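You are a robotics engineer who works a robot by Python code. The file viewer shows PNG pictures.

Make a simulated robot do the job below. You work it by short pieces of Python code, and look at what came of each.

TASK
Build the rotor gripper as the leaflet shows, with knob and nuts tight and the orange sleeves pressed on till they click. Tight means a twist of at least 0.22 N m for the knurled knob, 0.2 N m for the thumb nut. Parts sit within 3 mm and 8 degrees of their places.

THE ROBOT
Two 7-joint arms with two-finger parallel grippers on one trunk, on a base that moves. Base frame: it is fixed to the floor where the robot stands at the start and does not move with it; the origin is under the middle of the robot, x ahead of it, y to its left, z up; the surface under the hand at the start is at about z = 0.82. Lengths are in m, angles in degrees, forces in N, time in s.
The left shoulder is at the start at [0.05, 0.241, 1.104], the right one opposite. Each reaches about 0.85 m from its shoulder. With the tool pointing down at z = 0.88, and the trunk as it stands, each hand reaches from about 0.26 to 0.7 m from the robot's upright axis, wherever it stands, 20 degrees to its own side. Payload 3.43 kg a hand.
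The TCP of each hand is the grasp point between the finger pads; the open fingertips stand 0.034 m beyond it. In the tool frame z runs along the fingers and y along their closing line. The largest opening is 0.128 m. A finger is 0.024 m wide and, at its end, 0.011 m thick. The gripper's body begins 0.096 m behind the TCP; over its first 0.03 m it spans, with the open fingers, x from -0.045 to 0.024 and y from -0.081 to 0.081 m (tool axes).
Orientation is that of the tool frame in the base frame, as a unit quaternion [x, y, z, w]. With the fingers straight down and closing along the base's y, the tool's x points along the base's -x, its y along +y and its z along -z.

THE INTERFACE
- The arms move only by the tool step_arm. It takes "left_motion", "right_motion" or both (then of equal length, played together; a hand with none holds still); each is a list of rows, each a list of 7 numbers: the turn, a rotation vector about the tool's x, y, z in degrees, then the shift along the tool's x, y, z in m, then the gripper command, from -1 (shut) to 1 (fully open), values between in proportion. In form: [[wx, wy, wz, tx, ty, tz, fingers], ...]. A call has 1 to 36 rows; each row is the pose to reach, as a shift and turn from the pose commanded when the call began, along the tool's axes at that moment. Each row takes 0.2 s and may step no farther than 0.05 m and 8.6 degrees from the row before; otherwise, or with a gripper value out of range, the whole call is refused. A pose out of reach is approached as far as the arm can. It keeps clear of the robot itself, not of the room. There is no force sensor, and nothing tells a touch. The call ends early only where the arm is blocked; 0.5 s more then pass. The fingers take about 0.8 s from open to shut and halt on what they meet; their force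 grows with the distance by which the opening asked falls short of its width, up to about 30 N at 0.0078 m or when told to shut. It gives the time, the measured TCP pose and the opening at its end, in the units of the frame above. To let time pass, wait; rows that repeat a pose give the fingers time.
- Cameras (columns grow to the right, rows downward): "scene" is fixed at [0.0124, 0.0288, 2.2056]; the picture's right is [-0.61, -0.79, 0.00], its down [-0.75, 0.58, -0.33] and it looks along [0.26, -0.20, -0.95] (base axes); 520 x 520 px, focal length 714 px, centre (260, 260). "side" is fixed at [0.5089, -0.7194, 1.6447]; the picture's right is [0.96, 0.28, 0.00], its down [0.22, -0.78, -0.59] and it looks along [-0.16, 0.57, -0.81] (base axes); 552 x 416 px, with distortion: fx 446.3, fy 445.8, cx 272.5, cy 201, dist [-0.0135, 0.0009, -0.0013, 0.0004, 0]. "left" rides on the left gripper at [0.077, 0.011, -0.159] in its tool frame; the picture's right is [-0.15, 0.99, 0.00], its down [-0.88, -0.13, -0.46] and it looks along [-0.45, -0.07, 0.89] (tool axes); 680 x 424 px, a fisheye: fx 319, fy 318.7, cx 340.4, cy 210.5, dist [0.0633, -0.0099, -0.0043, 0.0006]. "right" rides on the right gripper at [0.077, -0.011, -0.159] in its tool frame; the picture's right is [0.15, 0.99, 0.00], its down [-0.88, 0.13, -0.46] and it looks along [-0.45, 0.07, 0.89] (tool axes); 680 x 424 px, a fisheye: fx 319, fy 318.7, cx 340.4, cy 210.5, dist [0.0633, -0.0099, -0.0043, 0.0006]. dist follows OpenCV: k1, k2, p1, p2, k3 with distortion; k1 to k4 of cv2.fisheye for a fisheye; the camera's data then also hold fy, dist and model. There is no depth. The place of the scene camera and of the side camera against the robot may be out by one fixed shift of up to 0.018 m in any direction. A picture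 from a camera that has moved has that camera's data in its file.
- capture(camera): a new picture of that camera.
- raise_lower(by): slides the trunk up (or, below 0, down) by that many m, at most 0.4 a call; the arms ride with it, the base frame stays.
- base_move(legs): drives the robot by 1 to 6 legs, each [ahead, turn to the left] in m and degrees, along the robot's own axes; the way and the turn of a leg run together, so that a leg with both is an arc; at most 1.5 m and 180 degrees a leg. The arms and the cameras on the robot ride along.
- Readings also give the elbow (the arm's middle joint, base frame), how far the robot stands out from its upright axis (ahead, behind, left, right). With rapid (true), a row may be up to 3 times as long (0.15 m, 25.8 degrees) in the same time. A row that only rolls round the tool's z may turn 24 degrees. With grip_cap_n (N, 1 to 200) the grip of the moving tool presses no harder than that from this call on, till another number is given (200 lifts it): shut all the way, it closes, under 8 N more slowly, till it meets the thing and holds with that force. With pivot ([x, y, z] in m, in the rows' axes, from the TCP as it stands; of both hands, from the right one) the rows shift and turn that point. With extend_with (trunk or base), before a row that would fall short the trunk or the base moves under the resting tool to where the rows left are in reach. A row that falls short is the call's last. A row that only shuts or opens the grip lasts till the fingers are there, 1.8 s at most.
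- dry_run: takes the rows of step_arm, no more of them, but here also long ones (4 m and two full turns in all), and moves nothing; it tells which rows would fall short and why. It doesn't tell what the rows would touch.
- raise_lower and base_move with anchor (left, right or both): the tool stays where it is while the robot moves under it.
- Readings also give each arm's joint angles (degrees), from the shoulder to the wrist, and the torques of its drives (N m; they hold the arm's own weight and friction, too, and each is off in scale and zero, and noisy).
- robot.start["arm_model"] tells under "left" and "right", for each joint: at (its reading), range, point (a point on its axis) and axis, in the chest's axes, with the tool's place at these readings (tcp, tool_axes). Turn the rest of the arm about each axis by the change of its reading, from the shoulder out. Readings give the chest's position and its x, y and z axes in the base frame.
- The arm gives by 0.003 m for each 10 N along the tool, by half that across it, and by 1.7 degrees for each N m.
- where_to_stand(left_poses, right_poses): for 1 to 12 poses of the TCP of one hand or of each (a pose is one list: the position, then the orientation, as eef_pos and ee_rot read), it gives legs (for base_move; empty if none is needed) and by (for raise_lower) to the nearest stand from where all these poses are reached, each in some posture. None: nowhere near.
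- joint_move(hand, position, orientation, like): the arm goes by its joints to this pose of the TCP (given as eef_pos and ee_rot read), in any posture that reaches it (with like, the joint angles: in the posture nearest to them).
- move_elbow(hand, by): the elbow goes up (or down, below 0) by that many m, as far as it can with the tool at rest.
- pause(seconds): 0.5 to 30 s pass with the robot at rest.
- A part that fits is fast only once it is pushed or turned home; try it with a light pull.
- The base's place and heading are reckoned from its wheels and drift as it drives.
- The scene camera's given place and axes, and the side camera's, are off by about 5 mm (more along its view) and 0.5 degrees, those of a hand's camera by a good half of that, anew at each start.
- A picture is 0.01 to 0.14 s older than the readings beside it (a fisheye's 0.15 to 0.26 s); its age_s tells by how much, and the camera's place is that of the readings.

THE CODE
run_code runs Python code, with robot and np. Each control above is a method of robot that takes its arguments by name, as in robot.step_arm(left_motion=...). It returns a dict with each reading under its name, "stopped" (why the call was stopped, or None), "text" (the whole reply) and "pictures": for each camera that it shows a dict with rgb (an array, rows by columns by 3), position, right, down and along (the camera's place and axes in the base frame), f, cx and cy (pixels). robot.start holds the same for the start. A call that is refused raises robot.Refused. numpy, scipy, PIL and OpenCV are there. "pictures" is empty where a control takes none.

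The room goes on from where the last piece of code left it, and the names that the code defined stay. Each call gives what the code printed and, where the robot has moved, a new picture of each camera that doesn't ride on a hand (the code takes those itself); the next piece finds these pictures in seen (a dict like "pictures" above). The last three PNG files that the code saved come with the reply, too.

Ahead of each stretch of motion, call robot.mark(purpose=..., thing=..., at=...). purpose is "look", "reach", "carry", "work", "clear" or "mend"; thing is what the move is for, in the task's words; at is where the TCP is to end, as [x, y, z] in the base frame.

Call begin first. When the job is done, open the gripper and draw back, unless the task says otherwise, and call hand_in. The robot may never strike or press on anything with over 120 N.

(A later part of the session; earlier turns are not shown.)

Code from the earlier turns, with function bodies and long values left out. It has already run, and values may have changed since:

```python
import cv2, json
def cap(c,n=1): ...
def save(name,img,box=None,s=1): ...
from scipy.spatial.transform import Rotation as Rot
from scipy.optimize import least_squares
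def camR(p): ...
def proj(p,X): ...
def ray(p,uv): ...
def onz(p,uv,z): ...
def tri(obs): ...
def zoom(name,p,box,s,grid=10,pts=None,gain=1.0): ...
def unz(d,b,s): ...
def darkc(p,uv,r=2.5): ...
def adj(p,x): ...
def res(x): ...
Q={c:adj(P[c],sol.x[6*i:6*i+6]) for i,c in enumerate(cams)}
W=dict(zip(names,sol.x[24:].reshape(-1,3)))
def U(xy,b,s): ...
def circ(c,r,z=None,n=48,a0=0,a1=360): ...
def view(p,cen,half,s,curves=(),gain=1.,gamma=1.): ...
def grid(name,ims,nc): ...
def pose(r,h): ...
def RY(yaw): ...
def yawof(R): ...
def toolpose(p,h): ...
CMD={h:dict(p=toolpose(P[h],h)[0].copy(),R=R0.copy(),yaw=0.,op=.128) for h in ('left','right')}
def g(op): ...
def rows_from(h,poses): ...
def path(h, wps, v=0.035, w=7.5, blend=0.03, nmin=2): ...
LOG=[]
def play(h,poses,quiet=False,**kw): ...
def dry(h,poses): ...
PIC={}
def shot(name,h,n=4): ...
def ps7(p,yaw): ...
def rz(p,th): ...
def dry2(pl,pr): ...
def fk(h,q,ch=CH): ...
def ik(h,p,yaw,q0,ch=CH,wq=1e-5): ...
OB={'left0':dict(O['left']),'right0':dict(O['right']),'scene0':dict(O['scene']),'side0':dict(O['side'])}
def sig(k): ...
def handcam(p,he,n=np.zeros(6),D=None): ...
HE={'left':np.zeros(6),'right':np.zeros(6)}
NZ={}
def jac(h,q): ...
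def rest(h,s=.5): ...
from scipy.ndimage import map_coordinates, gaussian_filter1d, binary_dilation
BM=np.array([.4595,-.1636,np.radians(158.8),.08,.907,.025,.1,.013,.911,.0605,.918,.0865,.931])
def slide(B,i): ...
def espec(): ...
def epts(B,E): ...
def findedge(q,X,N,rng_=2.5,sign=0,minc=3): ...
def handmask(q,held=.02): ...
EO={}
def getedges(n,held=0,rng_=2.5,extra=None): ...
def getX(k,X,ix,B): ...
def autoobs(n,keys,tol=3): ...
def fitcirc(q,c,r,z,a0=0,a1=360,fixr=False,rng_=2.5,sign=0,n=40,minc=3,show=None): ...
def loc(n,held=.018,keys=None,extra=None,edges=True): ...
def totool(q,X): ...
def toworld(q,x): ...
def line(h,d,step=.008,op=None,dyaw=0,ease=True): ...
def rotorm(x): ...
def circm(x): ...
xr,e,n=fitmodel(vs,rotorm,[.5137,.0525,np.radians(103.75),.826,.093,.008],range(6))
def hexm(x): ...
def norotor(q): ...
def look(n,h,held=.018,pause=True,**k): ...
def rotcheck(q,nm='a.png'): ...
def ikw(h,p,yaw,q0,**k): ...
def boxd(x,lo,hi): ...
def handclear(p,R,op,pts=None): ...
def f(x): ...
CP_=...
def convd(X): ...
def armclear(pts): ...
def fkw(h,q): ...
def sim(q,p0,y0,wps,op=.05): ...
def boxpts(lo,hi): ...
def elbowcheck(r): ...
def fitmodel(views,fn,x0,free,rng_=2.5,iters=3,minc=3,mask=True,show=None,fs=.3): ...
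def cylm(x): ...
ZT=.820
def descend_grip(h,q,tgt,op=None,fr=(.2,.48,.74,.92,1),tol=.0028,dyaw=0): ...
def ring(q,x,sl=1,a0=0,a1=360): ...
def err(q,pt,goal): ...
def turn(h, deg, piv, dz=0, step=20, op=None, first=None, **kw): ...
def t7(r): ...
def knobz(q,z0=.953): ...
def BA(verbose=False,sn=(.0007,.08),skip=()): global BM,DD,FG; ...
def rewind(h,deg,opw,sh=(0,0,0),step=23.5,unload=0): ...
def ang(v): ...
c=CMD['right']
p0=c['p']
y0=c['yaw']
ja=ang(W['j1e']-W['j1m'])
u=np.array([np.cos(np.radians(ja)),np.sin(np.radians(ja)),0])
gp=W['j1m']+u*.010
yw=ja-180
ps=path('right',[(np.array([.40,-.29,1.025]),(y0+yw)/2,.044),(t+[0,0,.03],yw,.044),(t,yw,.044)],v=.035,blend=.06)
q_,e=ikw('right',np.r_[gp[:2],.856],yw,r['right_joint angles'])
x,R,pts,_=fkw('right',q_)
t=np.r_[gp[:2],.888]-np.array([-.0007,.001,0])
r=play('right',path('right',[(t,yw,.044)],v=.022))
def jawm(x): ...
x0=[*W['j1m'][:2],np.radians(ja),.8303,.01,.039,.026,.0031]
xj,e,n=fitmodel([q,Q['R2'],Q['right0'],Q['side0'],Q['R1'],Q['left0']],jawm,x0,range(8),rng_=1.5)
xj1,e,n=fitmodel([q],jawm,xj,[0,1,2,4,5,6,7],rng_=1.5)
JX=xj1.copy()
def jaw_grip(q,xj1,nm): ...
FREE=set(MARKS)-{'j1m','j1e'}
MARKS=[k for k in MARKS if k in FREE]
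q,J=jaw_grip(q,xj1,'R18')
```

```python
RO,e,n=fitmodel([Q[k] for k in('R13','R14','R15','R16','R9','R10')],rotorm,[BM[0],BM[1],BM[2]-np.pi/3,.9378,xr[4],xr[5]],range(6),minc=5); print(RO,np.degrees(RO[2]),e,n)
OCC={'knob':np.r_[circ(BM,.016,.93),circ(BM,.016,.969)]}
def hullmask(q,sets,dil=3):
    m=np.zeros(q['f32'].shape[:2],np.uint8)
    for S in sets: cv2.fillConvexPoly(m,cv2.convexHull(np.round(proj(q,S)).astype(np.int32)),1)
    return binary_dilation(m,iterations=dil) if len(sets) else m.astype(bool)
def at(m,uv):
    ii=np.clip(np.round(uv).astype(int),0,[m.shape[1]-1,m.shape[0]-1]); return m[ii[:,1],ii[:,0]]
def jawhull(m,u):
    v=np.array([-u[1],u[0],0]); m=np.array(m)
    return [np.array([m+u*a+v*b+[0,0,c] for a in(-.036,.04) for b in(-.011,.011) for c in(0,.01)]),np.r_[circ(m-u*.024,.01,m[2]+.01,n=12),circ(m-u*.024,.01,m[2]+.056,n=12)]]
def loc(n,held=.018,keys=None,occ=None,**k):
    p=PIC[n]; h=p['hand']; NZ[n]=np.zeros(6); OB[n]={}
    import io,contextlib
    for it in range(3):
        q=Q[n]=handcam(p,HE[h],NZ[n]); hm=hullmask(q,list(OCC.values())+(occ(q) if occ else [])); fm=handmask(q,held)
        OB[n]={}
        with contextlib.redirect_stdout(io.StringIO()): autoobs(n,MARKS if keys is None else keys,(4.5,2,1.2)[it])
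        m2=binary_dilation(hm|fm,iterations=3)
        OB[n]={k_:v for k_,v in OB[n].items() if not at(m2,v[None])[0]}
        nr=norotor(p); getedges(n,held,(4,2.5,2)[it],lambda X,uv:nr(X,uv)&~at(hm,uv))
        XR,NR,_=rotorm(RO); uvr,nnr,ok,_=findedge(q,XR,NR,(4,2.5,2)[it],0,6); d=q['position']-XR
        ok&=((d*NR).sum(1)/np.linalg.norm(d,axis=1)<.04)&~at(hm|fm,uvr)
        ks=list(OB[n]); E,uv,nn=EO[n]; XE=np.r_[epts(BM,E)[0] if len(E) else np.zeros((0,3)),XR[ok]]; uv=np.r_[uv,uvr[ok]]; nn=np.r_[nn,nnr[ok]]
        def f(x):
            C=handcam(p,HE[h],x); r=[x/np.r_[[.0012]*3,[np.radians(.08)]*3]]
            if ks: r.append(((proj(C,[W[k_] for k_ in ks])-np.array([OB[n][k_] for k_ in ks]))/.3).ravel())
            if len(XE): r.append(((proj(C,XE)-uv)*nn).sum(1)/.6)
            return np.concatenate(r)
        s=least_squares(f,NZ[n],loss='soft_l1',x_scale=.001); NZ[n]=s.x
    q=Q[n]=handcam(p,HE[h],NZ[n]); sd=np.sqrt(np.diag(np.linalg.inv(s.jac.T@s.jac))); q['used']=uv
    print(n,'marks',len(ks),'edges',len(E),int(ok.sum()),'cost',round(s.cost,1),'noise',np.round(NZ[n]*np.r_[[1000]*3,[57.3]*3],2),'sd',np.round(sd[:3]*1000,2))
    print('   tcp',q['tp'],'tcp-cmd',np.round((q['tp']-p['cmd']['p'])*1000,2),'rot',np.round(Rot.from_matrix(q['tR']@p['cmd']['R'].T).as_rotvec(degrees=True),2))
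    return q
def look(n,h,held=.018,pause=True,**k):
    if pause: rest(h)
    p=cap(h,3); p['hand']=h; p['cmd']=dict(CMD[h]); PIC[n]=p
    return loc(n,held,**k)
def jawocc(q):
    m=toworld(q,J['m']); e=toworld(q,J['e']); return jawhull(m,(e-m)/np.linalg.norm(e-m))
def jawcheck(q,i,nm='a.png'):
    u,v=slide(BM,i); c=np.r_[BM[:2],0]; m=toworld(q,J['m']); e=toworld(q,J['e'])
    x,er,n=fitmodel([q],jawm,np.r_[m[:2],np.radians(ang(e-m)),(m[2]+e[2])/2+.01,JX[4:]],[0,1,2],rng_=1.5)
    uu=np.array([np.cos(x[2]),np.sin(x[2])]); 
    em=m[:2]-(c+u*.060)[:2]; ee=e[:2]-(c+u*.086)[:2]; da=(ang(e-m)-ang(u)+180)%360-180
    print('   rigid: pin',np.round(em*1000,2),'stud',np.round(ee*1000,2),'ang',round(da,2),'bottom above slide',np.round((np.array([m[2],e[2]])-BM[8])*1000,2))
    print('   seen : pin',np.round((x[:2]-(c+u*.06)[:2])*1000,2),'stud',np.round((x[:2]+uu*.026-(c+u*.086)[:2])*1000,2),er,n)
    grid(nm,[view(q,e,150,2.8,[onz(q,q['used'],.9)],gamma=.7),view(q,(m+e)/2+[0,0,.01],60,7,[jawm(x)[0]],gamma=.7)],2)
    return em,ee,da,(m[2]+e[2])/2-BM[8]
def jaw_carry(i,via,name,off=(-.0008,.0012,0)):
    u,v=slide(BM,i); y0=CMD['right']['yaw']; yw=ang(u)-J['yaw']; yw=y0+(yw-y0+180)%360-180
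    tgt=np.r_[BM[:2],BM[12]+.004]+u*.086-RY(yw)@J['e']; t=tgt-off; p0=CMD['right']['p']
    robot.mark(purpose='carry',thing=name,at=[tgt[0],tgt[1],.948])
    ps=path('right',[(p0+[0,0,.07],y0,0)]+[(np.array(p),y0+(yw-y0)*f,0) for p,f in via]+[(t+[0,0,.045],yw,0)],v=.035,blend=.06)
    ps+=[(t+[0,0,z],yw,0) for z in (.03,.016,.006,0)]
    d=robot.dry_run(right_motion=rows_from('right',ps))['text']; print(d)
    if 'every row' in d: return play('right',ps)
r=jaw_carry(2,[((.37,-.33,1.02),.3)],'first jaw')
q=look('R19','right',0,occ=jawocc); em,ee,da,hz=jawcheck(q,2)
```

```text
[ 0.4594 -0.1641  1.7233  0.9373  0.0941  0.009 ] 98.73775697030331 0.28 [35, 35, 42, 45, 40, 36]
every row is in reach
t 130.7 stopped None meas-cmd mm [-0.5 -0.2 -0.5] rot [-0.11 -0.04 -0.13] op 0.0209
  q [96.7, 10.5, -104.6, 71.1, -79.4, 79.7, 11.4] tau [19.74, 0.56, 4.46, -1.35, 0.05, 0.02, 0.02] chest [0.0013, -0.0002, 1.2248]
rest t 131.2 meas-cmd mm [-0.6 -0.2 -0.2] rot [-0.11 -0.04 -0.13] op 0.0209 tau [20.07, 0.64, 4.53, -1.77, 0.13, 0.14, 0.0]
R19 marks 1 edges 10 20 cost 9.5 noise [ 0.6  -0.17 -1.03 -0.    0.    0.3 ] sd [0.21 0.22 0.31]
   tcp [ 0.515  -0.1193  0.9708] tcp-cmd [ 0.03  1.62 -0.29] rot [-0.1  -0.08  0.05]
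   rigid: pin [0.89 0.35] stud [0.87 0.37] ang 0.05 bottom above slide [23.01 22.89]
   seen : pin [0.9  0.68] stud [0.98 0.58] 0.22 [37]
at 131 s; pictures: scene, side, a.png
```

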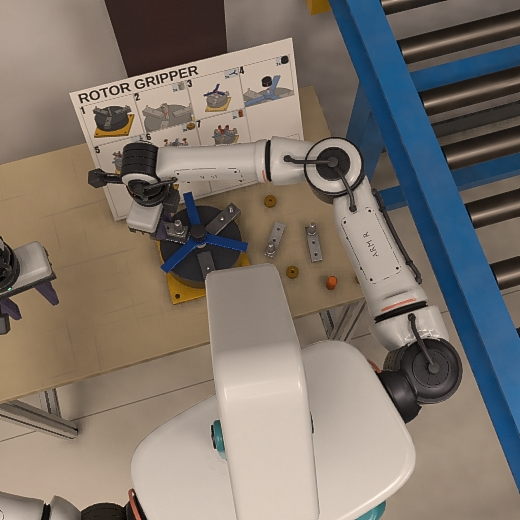

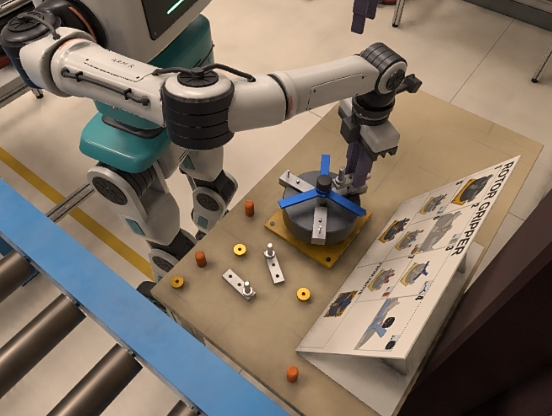

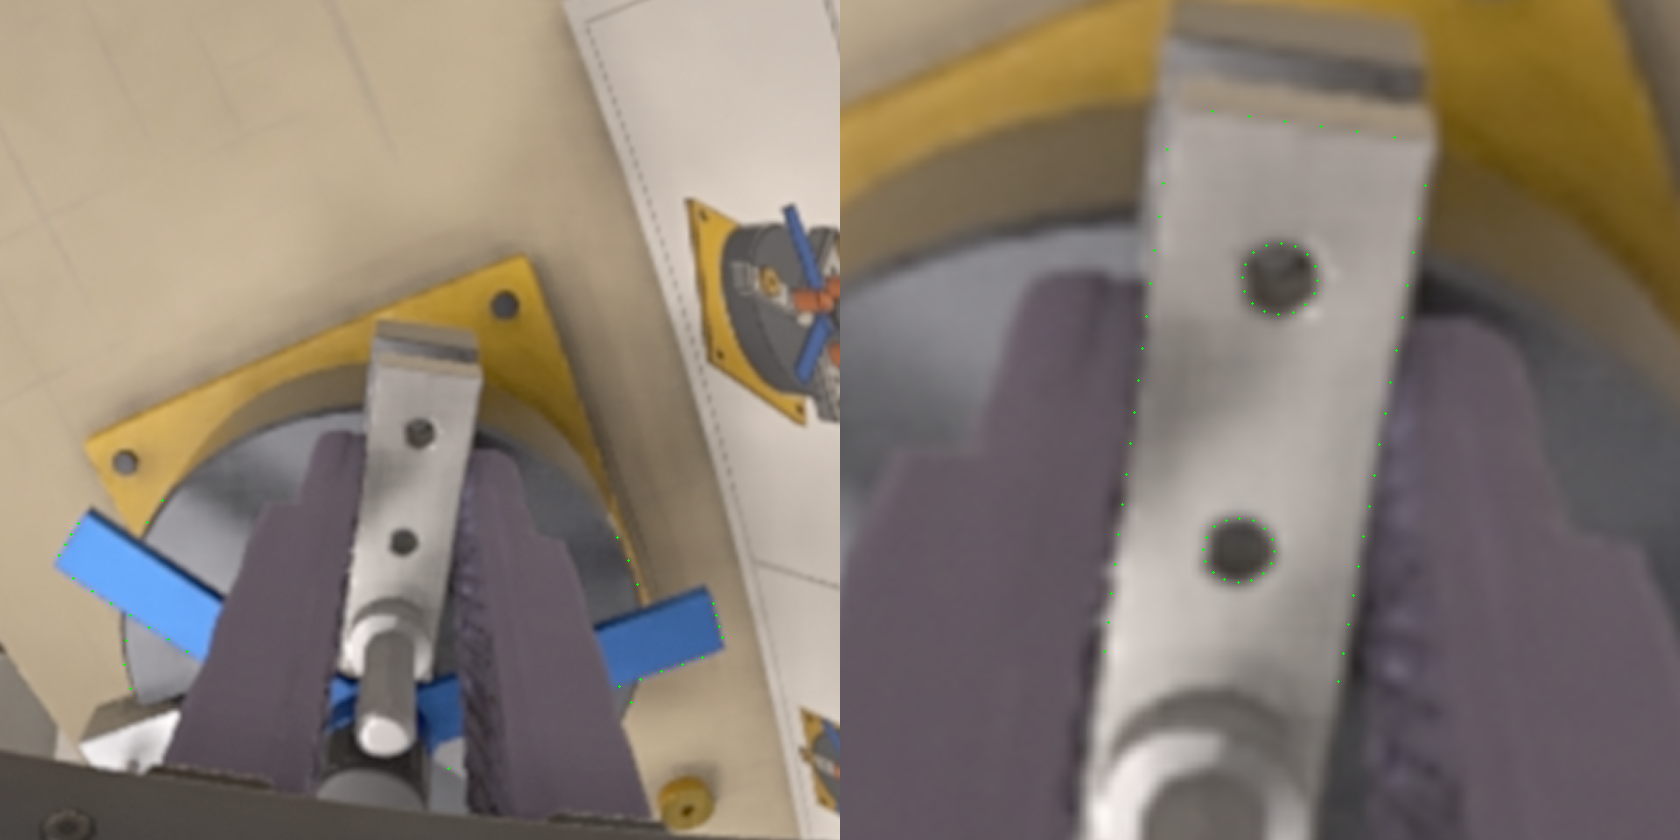

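```python
W['B4']=W['B2']+W['B3']-W['B1']; print(W['B4'],2*BM[:2]-W['B1'][:2],(W['B2']+W['B3'])/2)
MARKS.append('B4'); FREE.add('B4')
import types
_loc_src=None
PRI=np.r_[[.0012]*3,np.radians([.08,.08,.2])]
def loc(n,held=.018,keys=None,occ=None,**k):
    p=PIC[n]; h=p['hand']; NZ[n]=np.zeros(6); OB[n]={}
    import io,contextlib
    for it in range(3):
        q=Q[n]=handcam(p,HE[h],NZ[n]); hm=hullmask(q,list(OCC.values())+(occ(q) if occ else [])); fm=handmask(q,held)
        OB[n]={}
        with contextlib.redirect_stdout(io.StringIO()): autoobs(n,MARKS if keys is None else keys,(4.5,2,1.2)[it])
        m2=binary_dilation(hm|fm,iterations=3)
        OB[n]={k_:v for k_,v in OB[n].items() if not at(m2,v[None])[0]}
        nr=norotor(p); getedges(n,held,(4,2.5,2)[it],lambda X,uv:nr(X,uv)&~at(hm,uv))
        XR,NR,_=rotorm(RO); uvr,nnr,ok,_=findedge(q,XR,NR,(4,2.5,2)[it],0,6); d=q['position']-XR
        ok&=((d*NR).sum(1)/np.linalg.norm(d,axis=1)<.04)&~at(hm|fm,uvr)
        ks=list(OB[n]); E,uv,nn=EO[n]; XE=np.r_[epts(BM,E)[0] if len(E) else np.zeros((0,3)),XR[ok]]; uv=np.r_[uv,uvr[ok]]; nn=np.r_[nn,nnr[ok]]
        def f(x):
            C=handcam(p,HE[h],x); r=[x/PRI]
            if ks: r.append(((proj(C,[W[k_] for k_ in ks])-np.array([OB[n][k_] for k_ in ks]))/.3).ravel())
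            if len(XE): r.append(((proj(C,XE)-uv)*nn).sum(1)/.6)
            return np.concatenate(r)
        s=least_squares(f,NZ[n],loss='soft_l1',x_scale=.001); NZ[n]=s.x
    q=Q[n]=handcam(p,HE[h],NZ[n]); sd=np.sqrt(np.diag(np.linalg.inv(s.jac.T@s.jac))); q['used']=np.r_[uv,np.array([OB[n][k_] for k_ in ks]).reshape(-1,2)]
    print(n,'marks',ks,'edges',len(E),int(ok.sum()),'cost',round(s.cost,1),'noise',np.round(NZ[n]*np.r_[[1000]*3,[57.3]*3],2),'sd',np.round(sd[:3]*1000,2))
    print('   tcp',q['tp'],'tcp-cmd',np.round((q['tp']-p['cmd']['p'])*1000,2),'rot',np.round(Rot.from_matrix(q['tR']@p['cmd']['R'].T).as_rotvec(degrees=True),2))
    return q
q=loc('R19',0,occ=jawocc); em,ee,da,hz=jawcheck(q,2)
def nudge(e,dz,dyaw=0,n=2):
    c=CMD['right']; d=np.r_[-np.array(e[:2]),0]
    return play('right',[(c['p']+d+[0,0,-dz*(k+1)/n],c['yaw']+dyaw,c['op']) for k in range(n)],quiet=False)
r=nudge(ee,hz-(BM[12]-BM[8])-.0012,-da)
q=look('R20','right',0,occ=jawocc); em,ee,da,hz=jawcheck(q,2)
```

```text
[ 0.5523 -0.123   0.8342] [ 0.552  -0.1221] [ 0.4596 -0.1642  0.8332]
R19 marks ['B2', 'B4'] edges 10 20 cost 8.0 noise [ 0.48 -0.14 -1.15 -0.02  0.01  0.38] sd [0.2  0.21 0.29]
   tcp [ 0.5149 -0.1192  0.9707] tcp-cmd [-0.08  1.65 -0.41] rot [-0.12 -0.07  0.14]
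   rigid: pin [0.78 0.36] stud [0.74 0.41] ang 0.14 bottom above slide [22.89 22.76]
   seen : pin [0.79 0.69] stud [0.85 0.62] 0.22 [37]
t 131.9 stopped None meas-cmd mm [ 0.2  1.  -0.9] rot [-0.11 -0.04 -0.09] op 0.0209
  q [96.6, 10.7, -104.7, 71.4, -79.5, 79.5, 11.5] tau [19.24, -0.05, 4.42, -1.66, 0.08, 0.21, -0.03] chest [0.0013, -0.0001, 1.2248]
rest t 132.4 meas-cmd mm [ 0.1  1.2 -0.9] rot [-0.07 -0.15  0.01] op 0.0209 tau [19.76, 0.32, 4.76, -1.53, 0.06, 0.18, 0.0]
R20 marks ['B2', 'B4'] edges 10 20 cost 6.2 noise [ 0.16  0.24 -1.38 -0.03 -0.02  0.17] sd [0.19 0.21 0.28]
   tcp [ 0.5143 -0.1196  0.9689] tcp-cmd [0.09 1.74 0.33] rot [-0.02  0.03  0.16]
   rigid: pin [0.14 0.11] stud [0.13 0.12] ang 0.02 bottom above slide [21.17 21.04]
   seen : pin [0.16 0.41] stud [0.24 0.32] 0.27 [38]
at 132 s; pictures: scene, side, a.png
```

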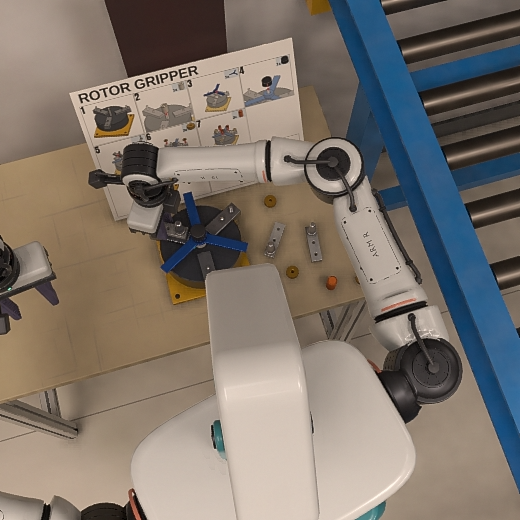

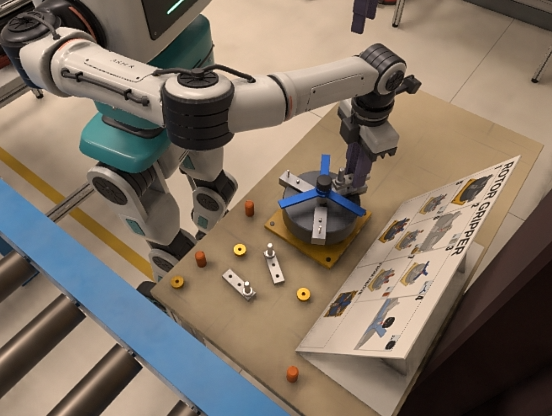

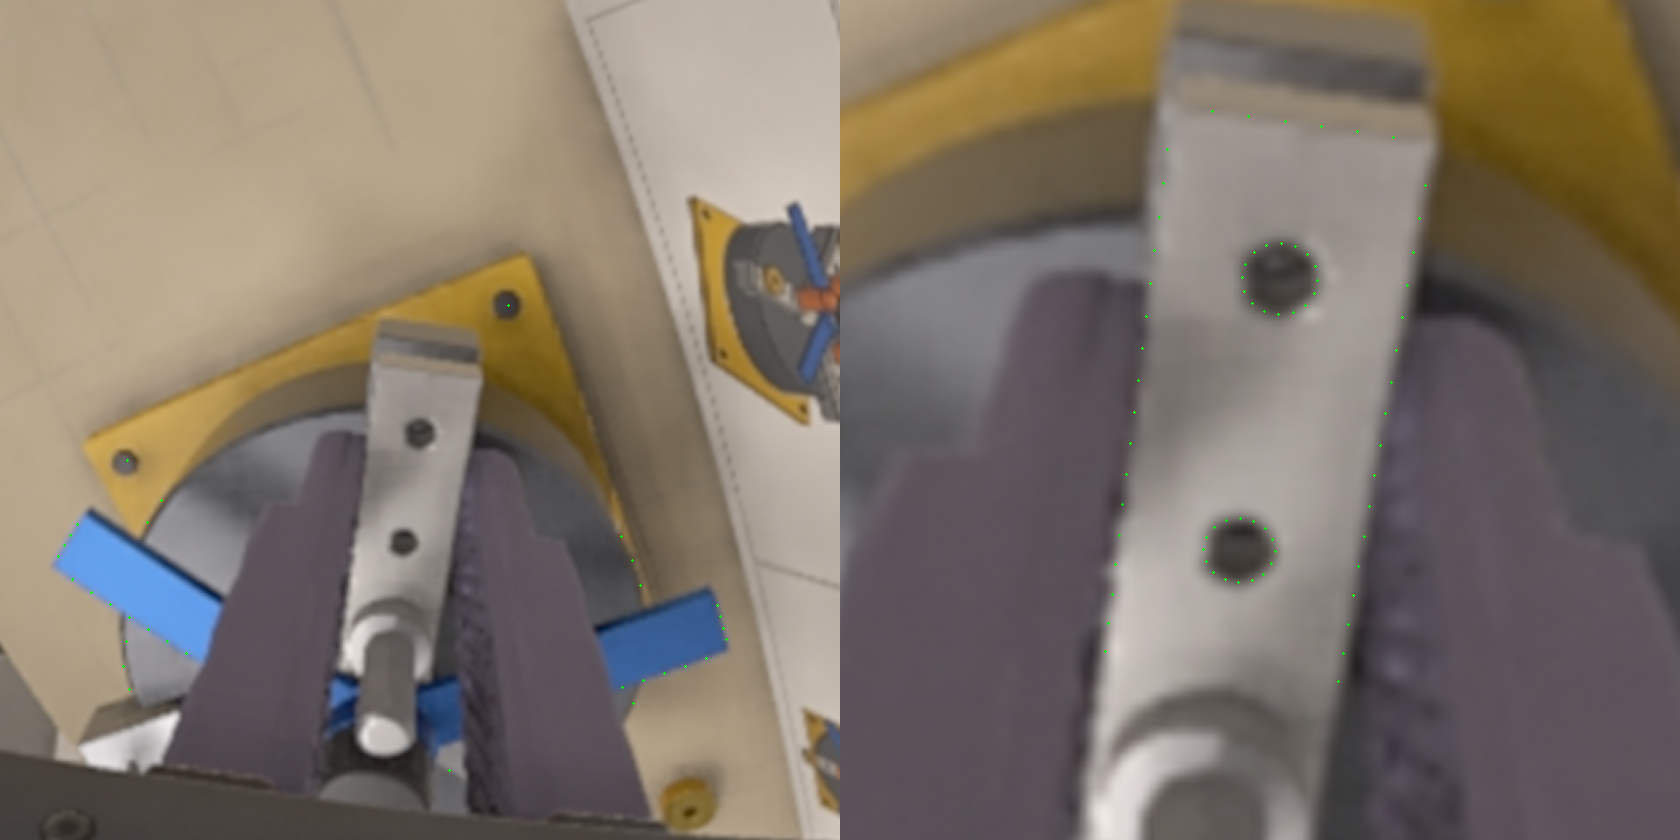

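```python
r=nudge(ee*1.5,.006,0,4)
q=look('R21','right',0,occ=jawocc); em,ee,da,hz=jawcheck(q,2)
```

```text
t 133.6 stopped None meas-cmd mm [-0.7 -0.5 -0.4] rot [-0.11 -0.04  0.01] op 0.0209
  q [96.1, 10.8, -105.0, 71.6, -79.9, 78.9, 11.7] tau [19.01, 0.07, 4.62, -1.77, 0.15, 0.27, -0.01] chest [0.0013, -0.0002, 1.2248]
rest t 134.1 meas-cmd mm [-0.8 -0.4 -0.4] rot [-0.11 -0.04  0.01] op 0.0209 tau [19.83, 0.0, 4.62, -1.37, 0.08, 0.12, 0.03]
R21 marks ['B2', 'B4'] edges 9 20 cost 5.7 noise [-0.65 -0.9  -0.92 -0.02 -0.    0.21] sd [0.19 0.2  0.27]
   tcp [ 0.5137 -0.1203  0.9627] tcp-cmd [-0.35  1.22  0.09] rot [-0.03  0.01  0.2 ]
   rigid: pin [-0.49 -0.6 ] stud [-0.5  -0.58] ang 0.06 bottom above slide [14.93 14.8 ]
   seen : pin [-0.43 -0.27] stud [-0.38 -0.34] 0.28 [40]
at 134 s; pictures: scene, side, a.png
```

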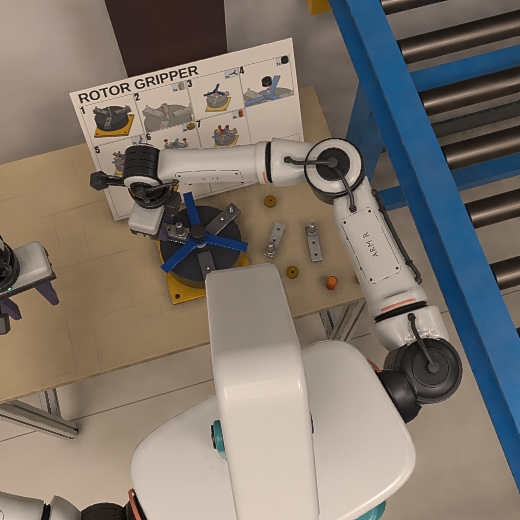

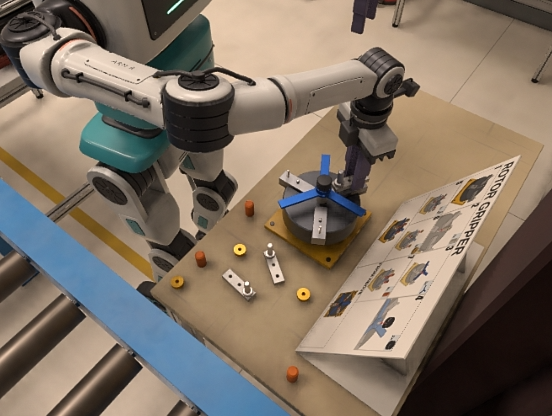

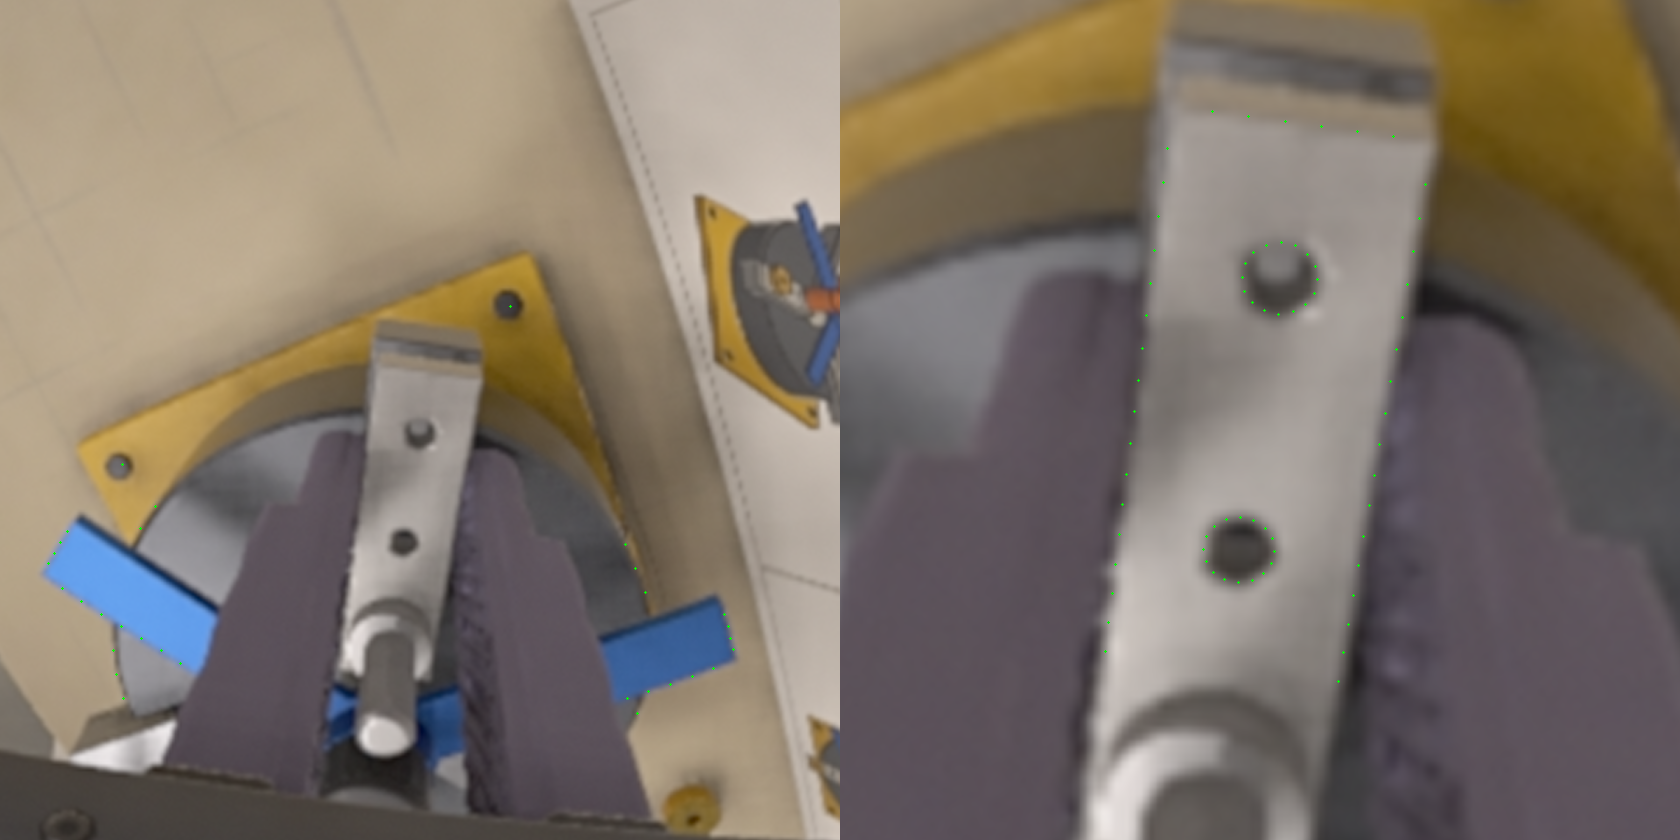

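```python
r=nudge(em*.8,hz-.003,0,5)
q=look('R22','right',0,occ=jawocc); em,ee,da,hz=jawcheck(q,2)
if hz<.004:
    r=nudge(em*.5,hz+.0015,0,3)
    q=look('R23','right',0,occ=jawocc); em,ee,da,hz=jawcheck(q,2)
```

```text
t 135.3 stopped None meas-cmd mm [-0.9  1.7  0.9] rot [-0.11 -0.04  0.01] op 0.0208
  q [95.4, 10.2, -106.4, 71.0, -79.8, 77.3, 11.5] tau [19.2, 0.39, 4.72, -1.57, -0.03, -0.06, -0.01] chest [0.0005, 0.0003, 1.2248]
rest t 135.8 meas-cmd mm [-0.9  1.6  0.6] rot [-0.18 -0.18  0.16] op 0.0208 tau [19.02, 0.08, 4.77, -1.76, 0.0, 0.05, 0.05]
R22 marks ['B2', 'B4'] edges 7 20 cost 5.8 noise [ 0.17  0.03 -0.92 -0.03  0.02  0.28] sd [0.18 0.19 0.25]
   tcp [ 0.5141 -0.1195  0.9512] tcp-cmd [-0.26  1.47  0.47] rot [-0.07  0.02  0.29]
   rigid: pin [0.01 0.09] stud [-0.04  0.14] ang 0.15 bottom above slide [3.46 3.31]
   seen : pin [0.13 0.39] stud [0.29 0.18] 0.48 [36]
t 136.7 stopped None meas-cmd mm [-2.1  0.9  1.4] rot [ 0.29 -0.14 -0.09] op 0.0208
  q [95.1, 10.4, -106.5, 71.2, -80.1, 76.9, 11.5] tau [16.93, 0.12, 3.63, -1.16, 0.06, 0.17, -0.01] chest [0.0, -0.0, 1.2256]
rest t 137.2 meas-cmd mm [-2.1  0.9  1.4] rot [ 0.29 -0.14 -0.09] op 0.0208 tau [16.98, 0.41, 3.52, -0.82, -0.06, -0.13, 0.06]
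R23 marks ['B2', 'B4'] edges 8 20 cost 5.7 noise [-0.07 -0.72  0.73 -0.04  0.02  0.39] sd [0.17 0.19 0.25]
   tcp [ 0.5136 -0.1199  0.9482] tcp-cmd [-0.82  1.12  2.32] rot [-0.01 -0.21  0.32]
   rigid: pin [-0.41 -0.27] stud [-0.46 -0.2 ] ang 0.18 bottom above slide [0.38 0.33]
   seen : pin [-0.42  0.11] stud [-0.31 -0.03] 0.62 [37]
at 137 s; pictures: scene, side, a.png
```

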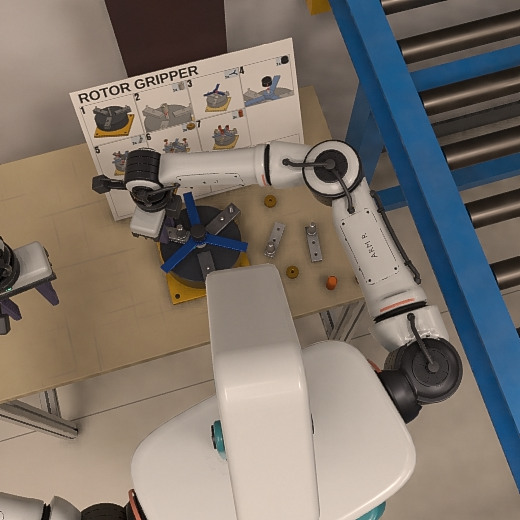

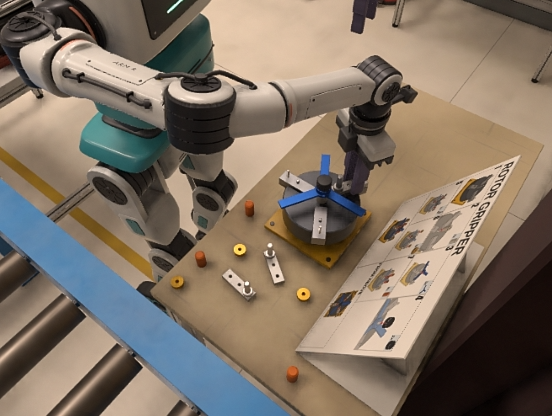

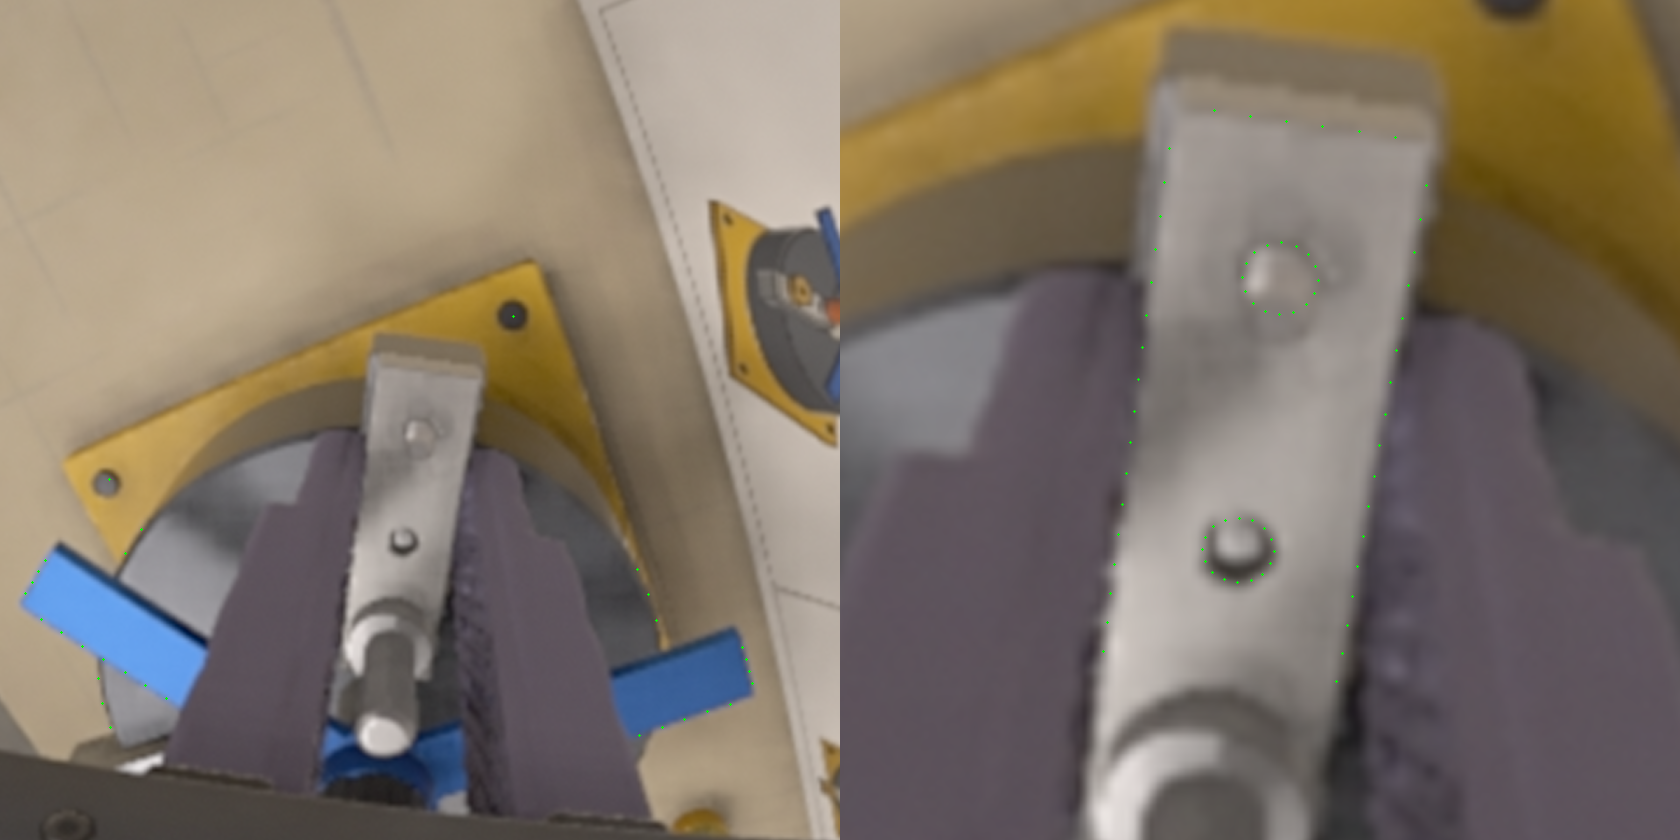

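```python
def release(opw,unload,name,up=.07):
    c=CMD['right']; p0=c['p']+[0,0,unload]; y0=c['yaw']
    robot.mark(purpose='clear',thing=name,at=(p0+[0,0,up]).tolist())
    ps=([(p0,y0,0.)] if unload else [])+[(p0,y0,opw)]
    play('right',ps,quiet=True)
    return play('right',[(p0+[0,0,z],y0,opw) for z in (.006,.018,.036,(.036+up)/2,up) if z<=up],quiet=True)
def placedjaw(i):
    u,v=slide(BM,i); h=jawhull(np.r_[BM[:2],BM[8]]+u*.06,u); OCC['jaw%d'%i]=h[0]; OCC['post%d'%i]=h[1]
def jaw_reach(k,yw,via,name):
    ja=ang(W[k+'e']-W[k+'m']); u=np.array([np.cos(np.radians(ja)),np.sin(np.radians(ja)),0]); gp=W[k+'m']+u*.010
    yw=yw+(ja-yw+90)%180-90; y0=CMD['right']['yaw']
    robot.mark(purpose='reach',thing=name,at=[gp[0],gp[1],.856])
    t=np.r_[gp[:2],.888]-[-.0005,0,0]
    ps=path('right',[(np.array(p),y0+(yw-y0)*f,.044) for p,f in via]+[(t+[0,0,.085],yw,.044),(t+[0,0,.03],yw,.044)],v=.035,blend=.05)
    ps+=[(t+[0,0,z],yw,.044) for z in (.016,.006,0)]
    d=robot.dry_run(right_motion=rows_from('right',ps+[(t-[0,0,.034],yw,.044)]))['text']; print(d)
    assert 'every row' in d
    r=play('right',ps); elbowcheck(r)
    return ja
r=release(.044,.002,'first jaw',.068); placedjaw(2)
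ja=jaw_reach('j3',-56,[((.43,-.25,1.02),.7)],'second jaw')
q=look('R24','right',0)
xj1,e,n=fitmodel([q],jawm,np.r_[W['j3m'][:2],np.radians(ja),JX[3:]],[0,1,2],rng_=2); print(xj1,np.degrees(xj1[2]),e,n)
grid('a.png',[view(q,W['j3m'],200,2.4,[],gamma=.7),view(q,W['j3m'],68,7,[jawm(xj1)[0]],gamma=.7)],2)
```

```text
every row is in reach
t 143.5 stopped None meas-cmd mm [-1.5 -0.3 -2.2] rot [-0.1   0.05 -0.09] op 0.0441
  q [90.7, 48.9, -109.8, 104.1, -94.3, 71.4, -76.4] tau [14.22, -0.36, 4.4, 0.2, 0.01, 0.05, 0.05] chest [0.0002, -0.0008, 1.2237]
elbow [0.1917, -0.4975, 1.2223] arm clear [89. 79.] hand conv 162.0 leaf 103.0
rest t 144.0 meas-cmd mm [-1.6 -0.2 -2.1] rot [-0.05  0.16 -0.09] op 0.0441 tau [15.02, 0.36, 4.55, -0.03, 0.15, 0.16, 0.01]
R24 marks ['nA', 'nB', 'nC', 'j3m', 'j3e', 'j2e', 'j2m'] edges 39 37 cost 17.6 noise [ 0.08 -0.65 -0.07 -0.01  0.    0.17] sd [0.1  0.08 0.12]
   tcp [ 0.3995 -0.3068  0.8864] tcp-cmd [-1.75  0.21 -1.61] rot [-0.02  0.17 -0.06]
[ 0.3954 -0.2989 -0.9861  0.83    0.0109  0.0397  0.026   0.0032] -56.500920259186415 0.23 [72]
at 144 s; pictures: scene, side, a.png
```

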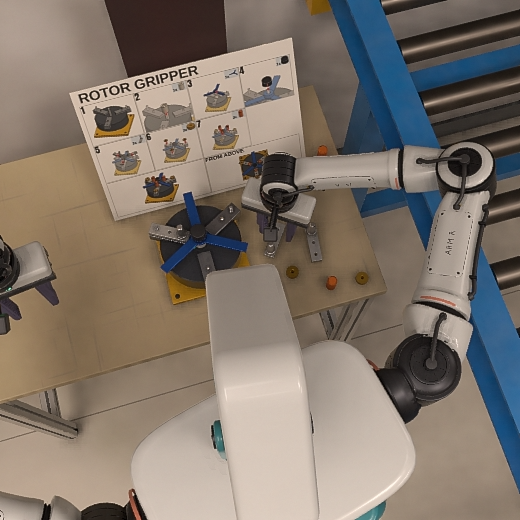

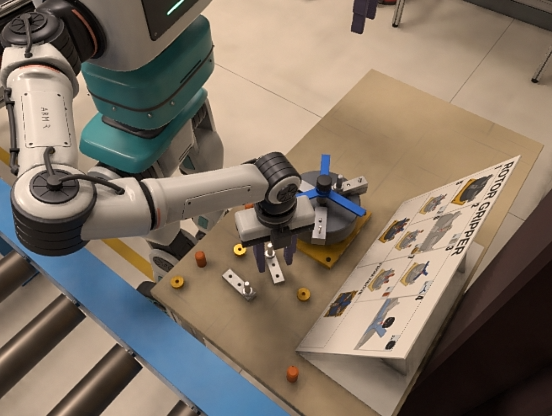

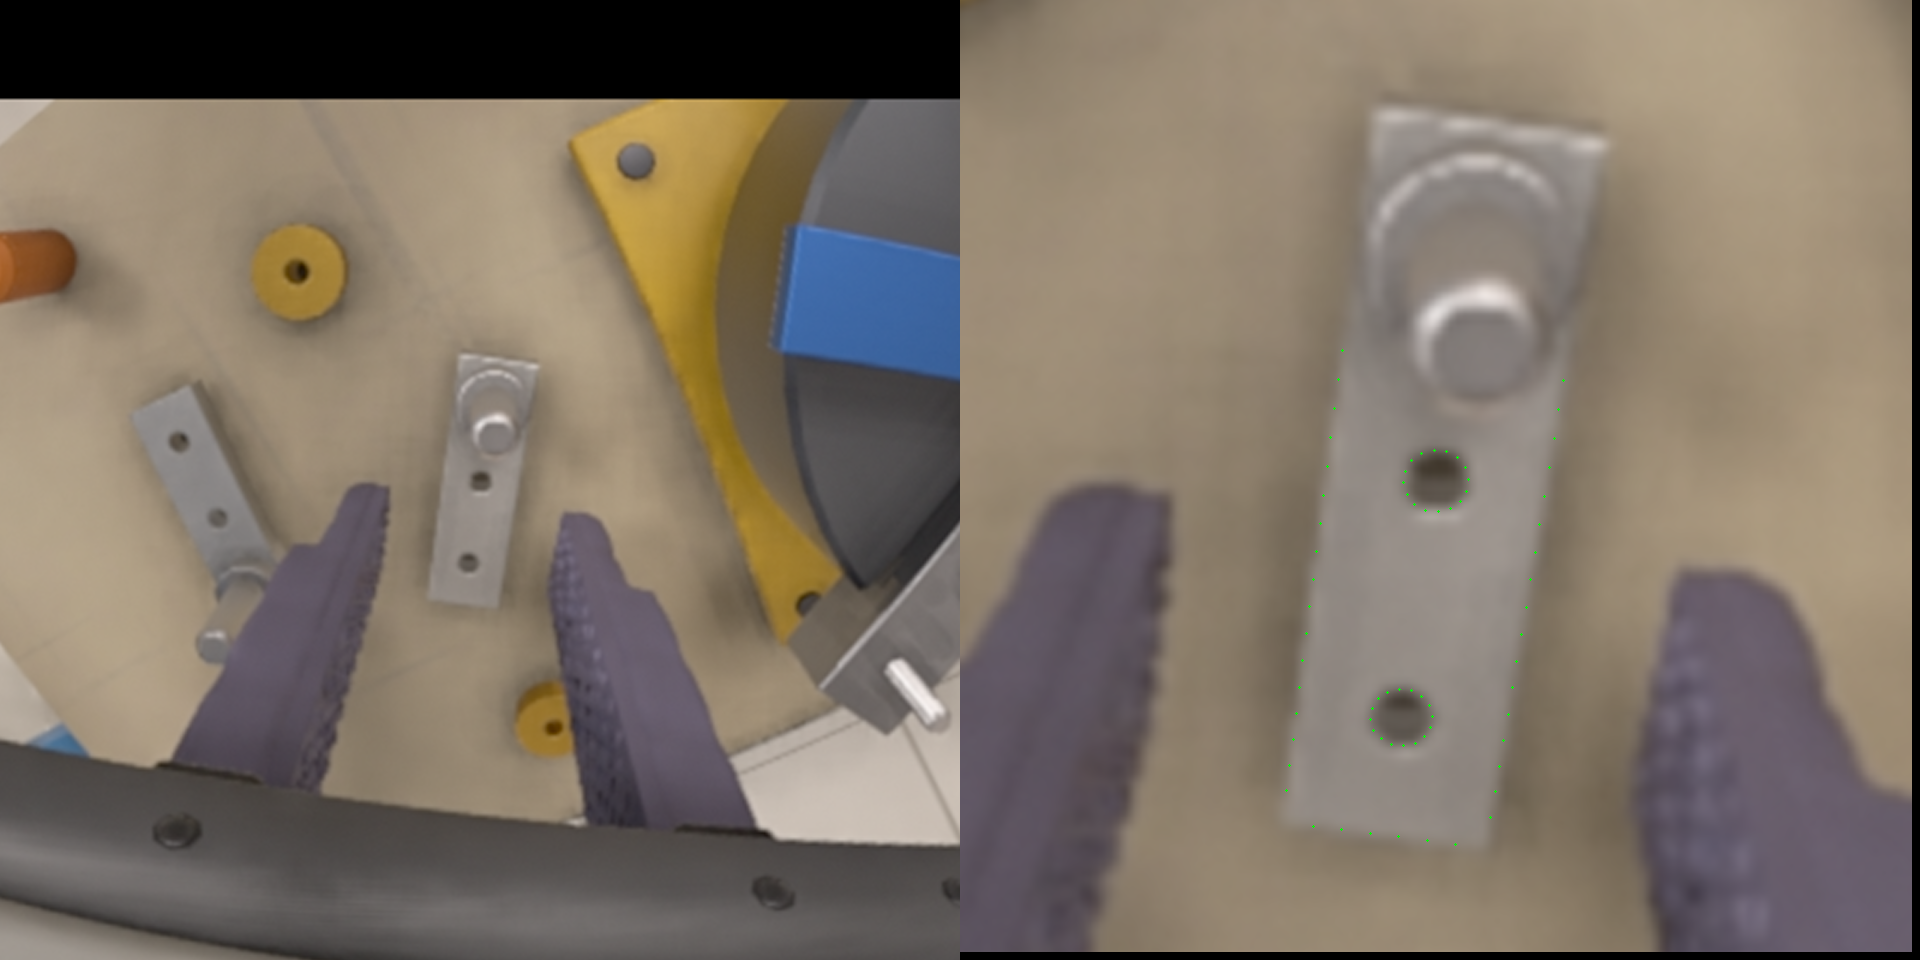

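```python
FREE-={'j3m','j3e'}; MARKS=[k for k in MARKS if k in FREE]
q,J=jaw_grip(q,xj1,'R25')
if abs(LOG[-1][2]['right_opening']-.021)<.001:
    r=jaw_carry(1,[((.415,-.29,1.0),.4)],'second jaw',off=(-.0008,.001,0))
    q=look('R26','right',0,occ=jawocc); em,ee,da,hz=jawcheck(q,1,'b.png')
```

```text
t 145.2 stopped None meas-cmd mm [-1.5  1.1 -1.4] rot [-0.2   0.11 -0.12] op 0.0441
  q [87.3, 47.4, -110.7, 101.5, -96.6, 68.3, -76.9] tau [14.51, 0.05, 4.54, 0.21, 0.01, 0.08, 0.05] chest [0.0002, -0.0007, 1.2237]
t 145.9 stopped None meas-cmd mm [-1.5  1.1 -1.5] rot [-0.2   0.11 -0.12] op 0.0212
  q [87.3, 47.4, -110.7, 101.5, -96.6, 68.4, -76.9] tau [14.48, 0.19, 4.39, 0.36, 0.06, 0.1, 0.02] chest [0.0002, -0.0007, 1.2237]
elbow [0.1954, -0.4962, 1.2081] arm clear [75. 65.] hand conv 163.0 leaf 101.0
rest t 146.4 meas-cmd mm [-1.5  1.1 -1.5] rot [-0.2   0.11 -0.12] op 0.0211 tau [14.72, 0.65, 4.54, 0.12, 0.15, 0.14, 0.01]
R25 marks ['nA', 'nB', 'j2e', 'j2m'] edges 39 24 cost 14.6 noise [ 0.51 -0.81 -1.13 -0.    0.03  0.14] sd [0.1  0.08 0.1 ]
   tcp [ 0.4015 -0.3062  0.8568] tcp-cmd [-1.2   1.21 -1.35] rot [0.   0.14 0.09]
[ 0.396  -0.2983 -0.9786  0.83    0.0109  0.0397  0.026   0.0032] -56.072271967552595 0.26 [48]
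{'m': array([ 0.0096, -0.0001,  0.0368]), 'e': array([-0.0164,  0.    ,  0.0367]), 'yaw': np.float64(0.2806271787612573)}
every row is in reach
t 149.2 stopped None meas-cmd mm [-1.  -0.1 -1. ] rot [-0.14 -0.34 -0.13] op 0.0211
  q [98.1, 32.5, -103.9, 90.5, -83.5, 80.4, -51.0] tau [17.74, 0.19, 5.13, -0.92, 0.12, 0.12, 0.04] chest [-0.0003, 0.0004, 1.2211]
rest t 149.7 meas-cmd mm [-1.2  0.1 -0.7] rot [-0.14 -0.34 -0.13] op 0.0211 tau [18.33, 0.11, 4.61, -1.15, 0.12, 0.14, 0.04]
R26 marks ['B1', 'nA', 'nB', 'j2e', 'j2m'] edges 43 62 cost 19.5 noise [-0.2   0.02 -0.11 -0.03  0.03  0.15] sd [0.1  0.07 0.21]
   tcp [ 0.4698 -0.2328  0.9722] tcp-cmd [-1.14  0.81  0.25] rot [-0.16 -0.38  0.1 ]
   rigid: pin [-0.11 -0.29] stud [-0.06 -0.29] ang 0.1 bottom above slide [23.35 23.49]
   seen : pin [-0.2  -0.27] stud [-0.36 -0.3 ] 0.25 [44]
at 150 s; pictures: scene, side, a.png, b.png
```

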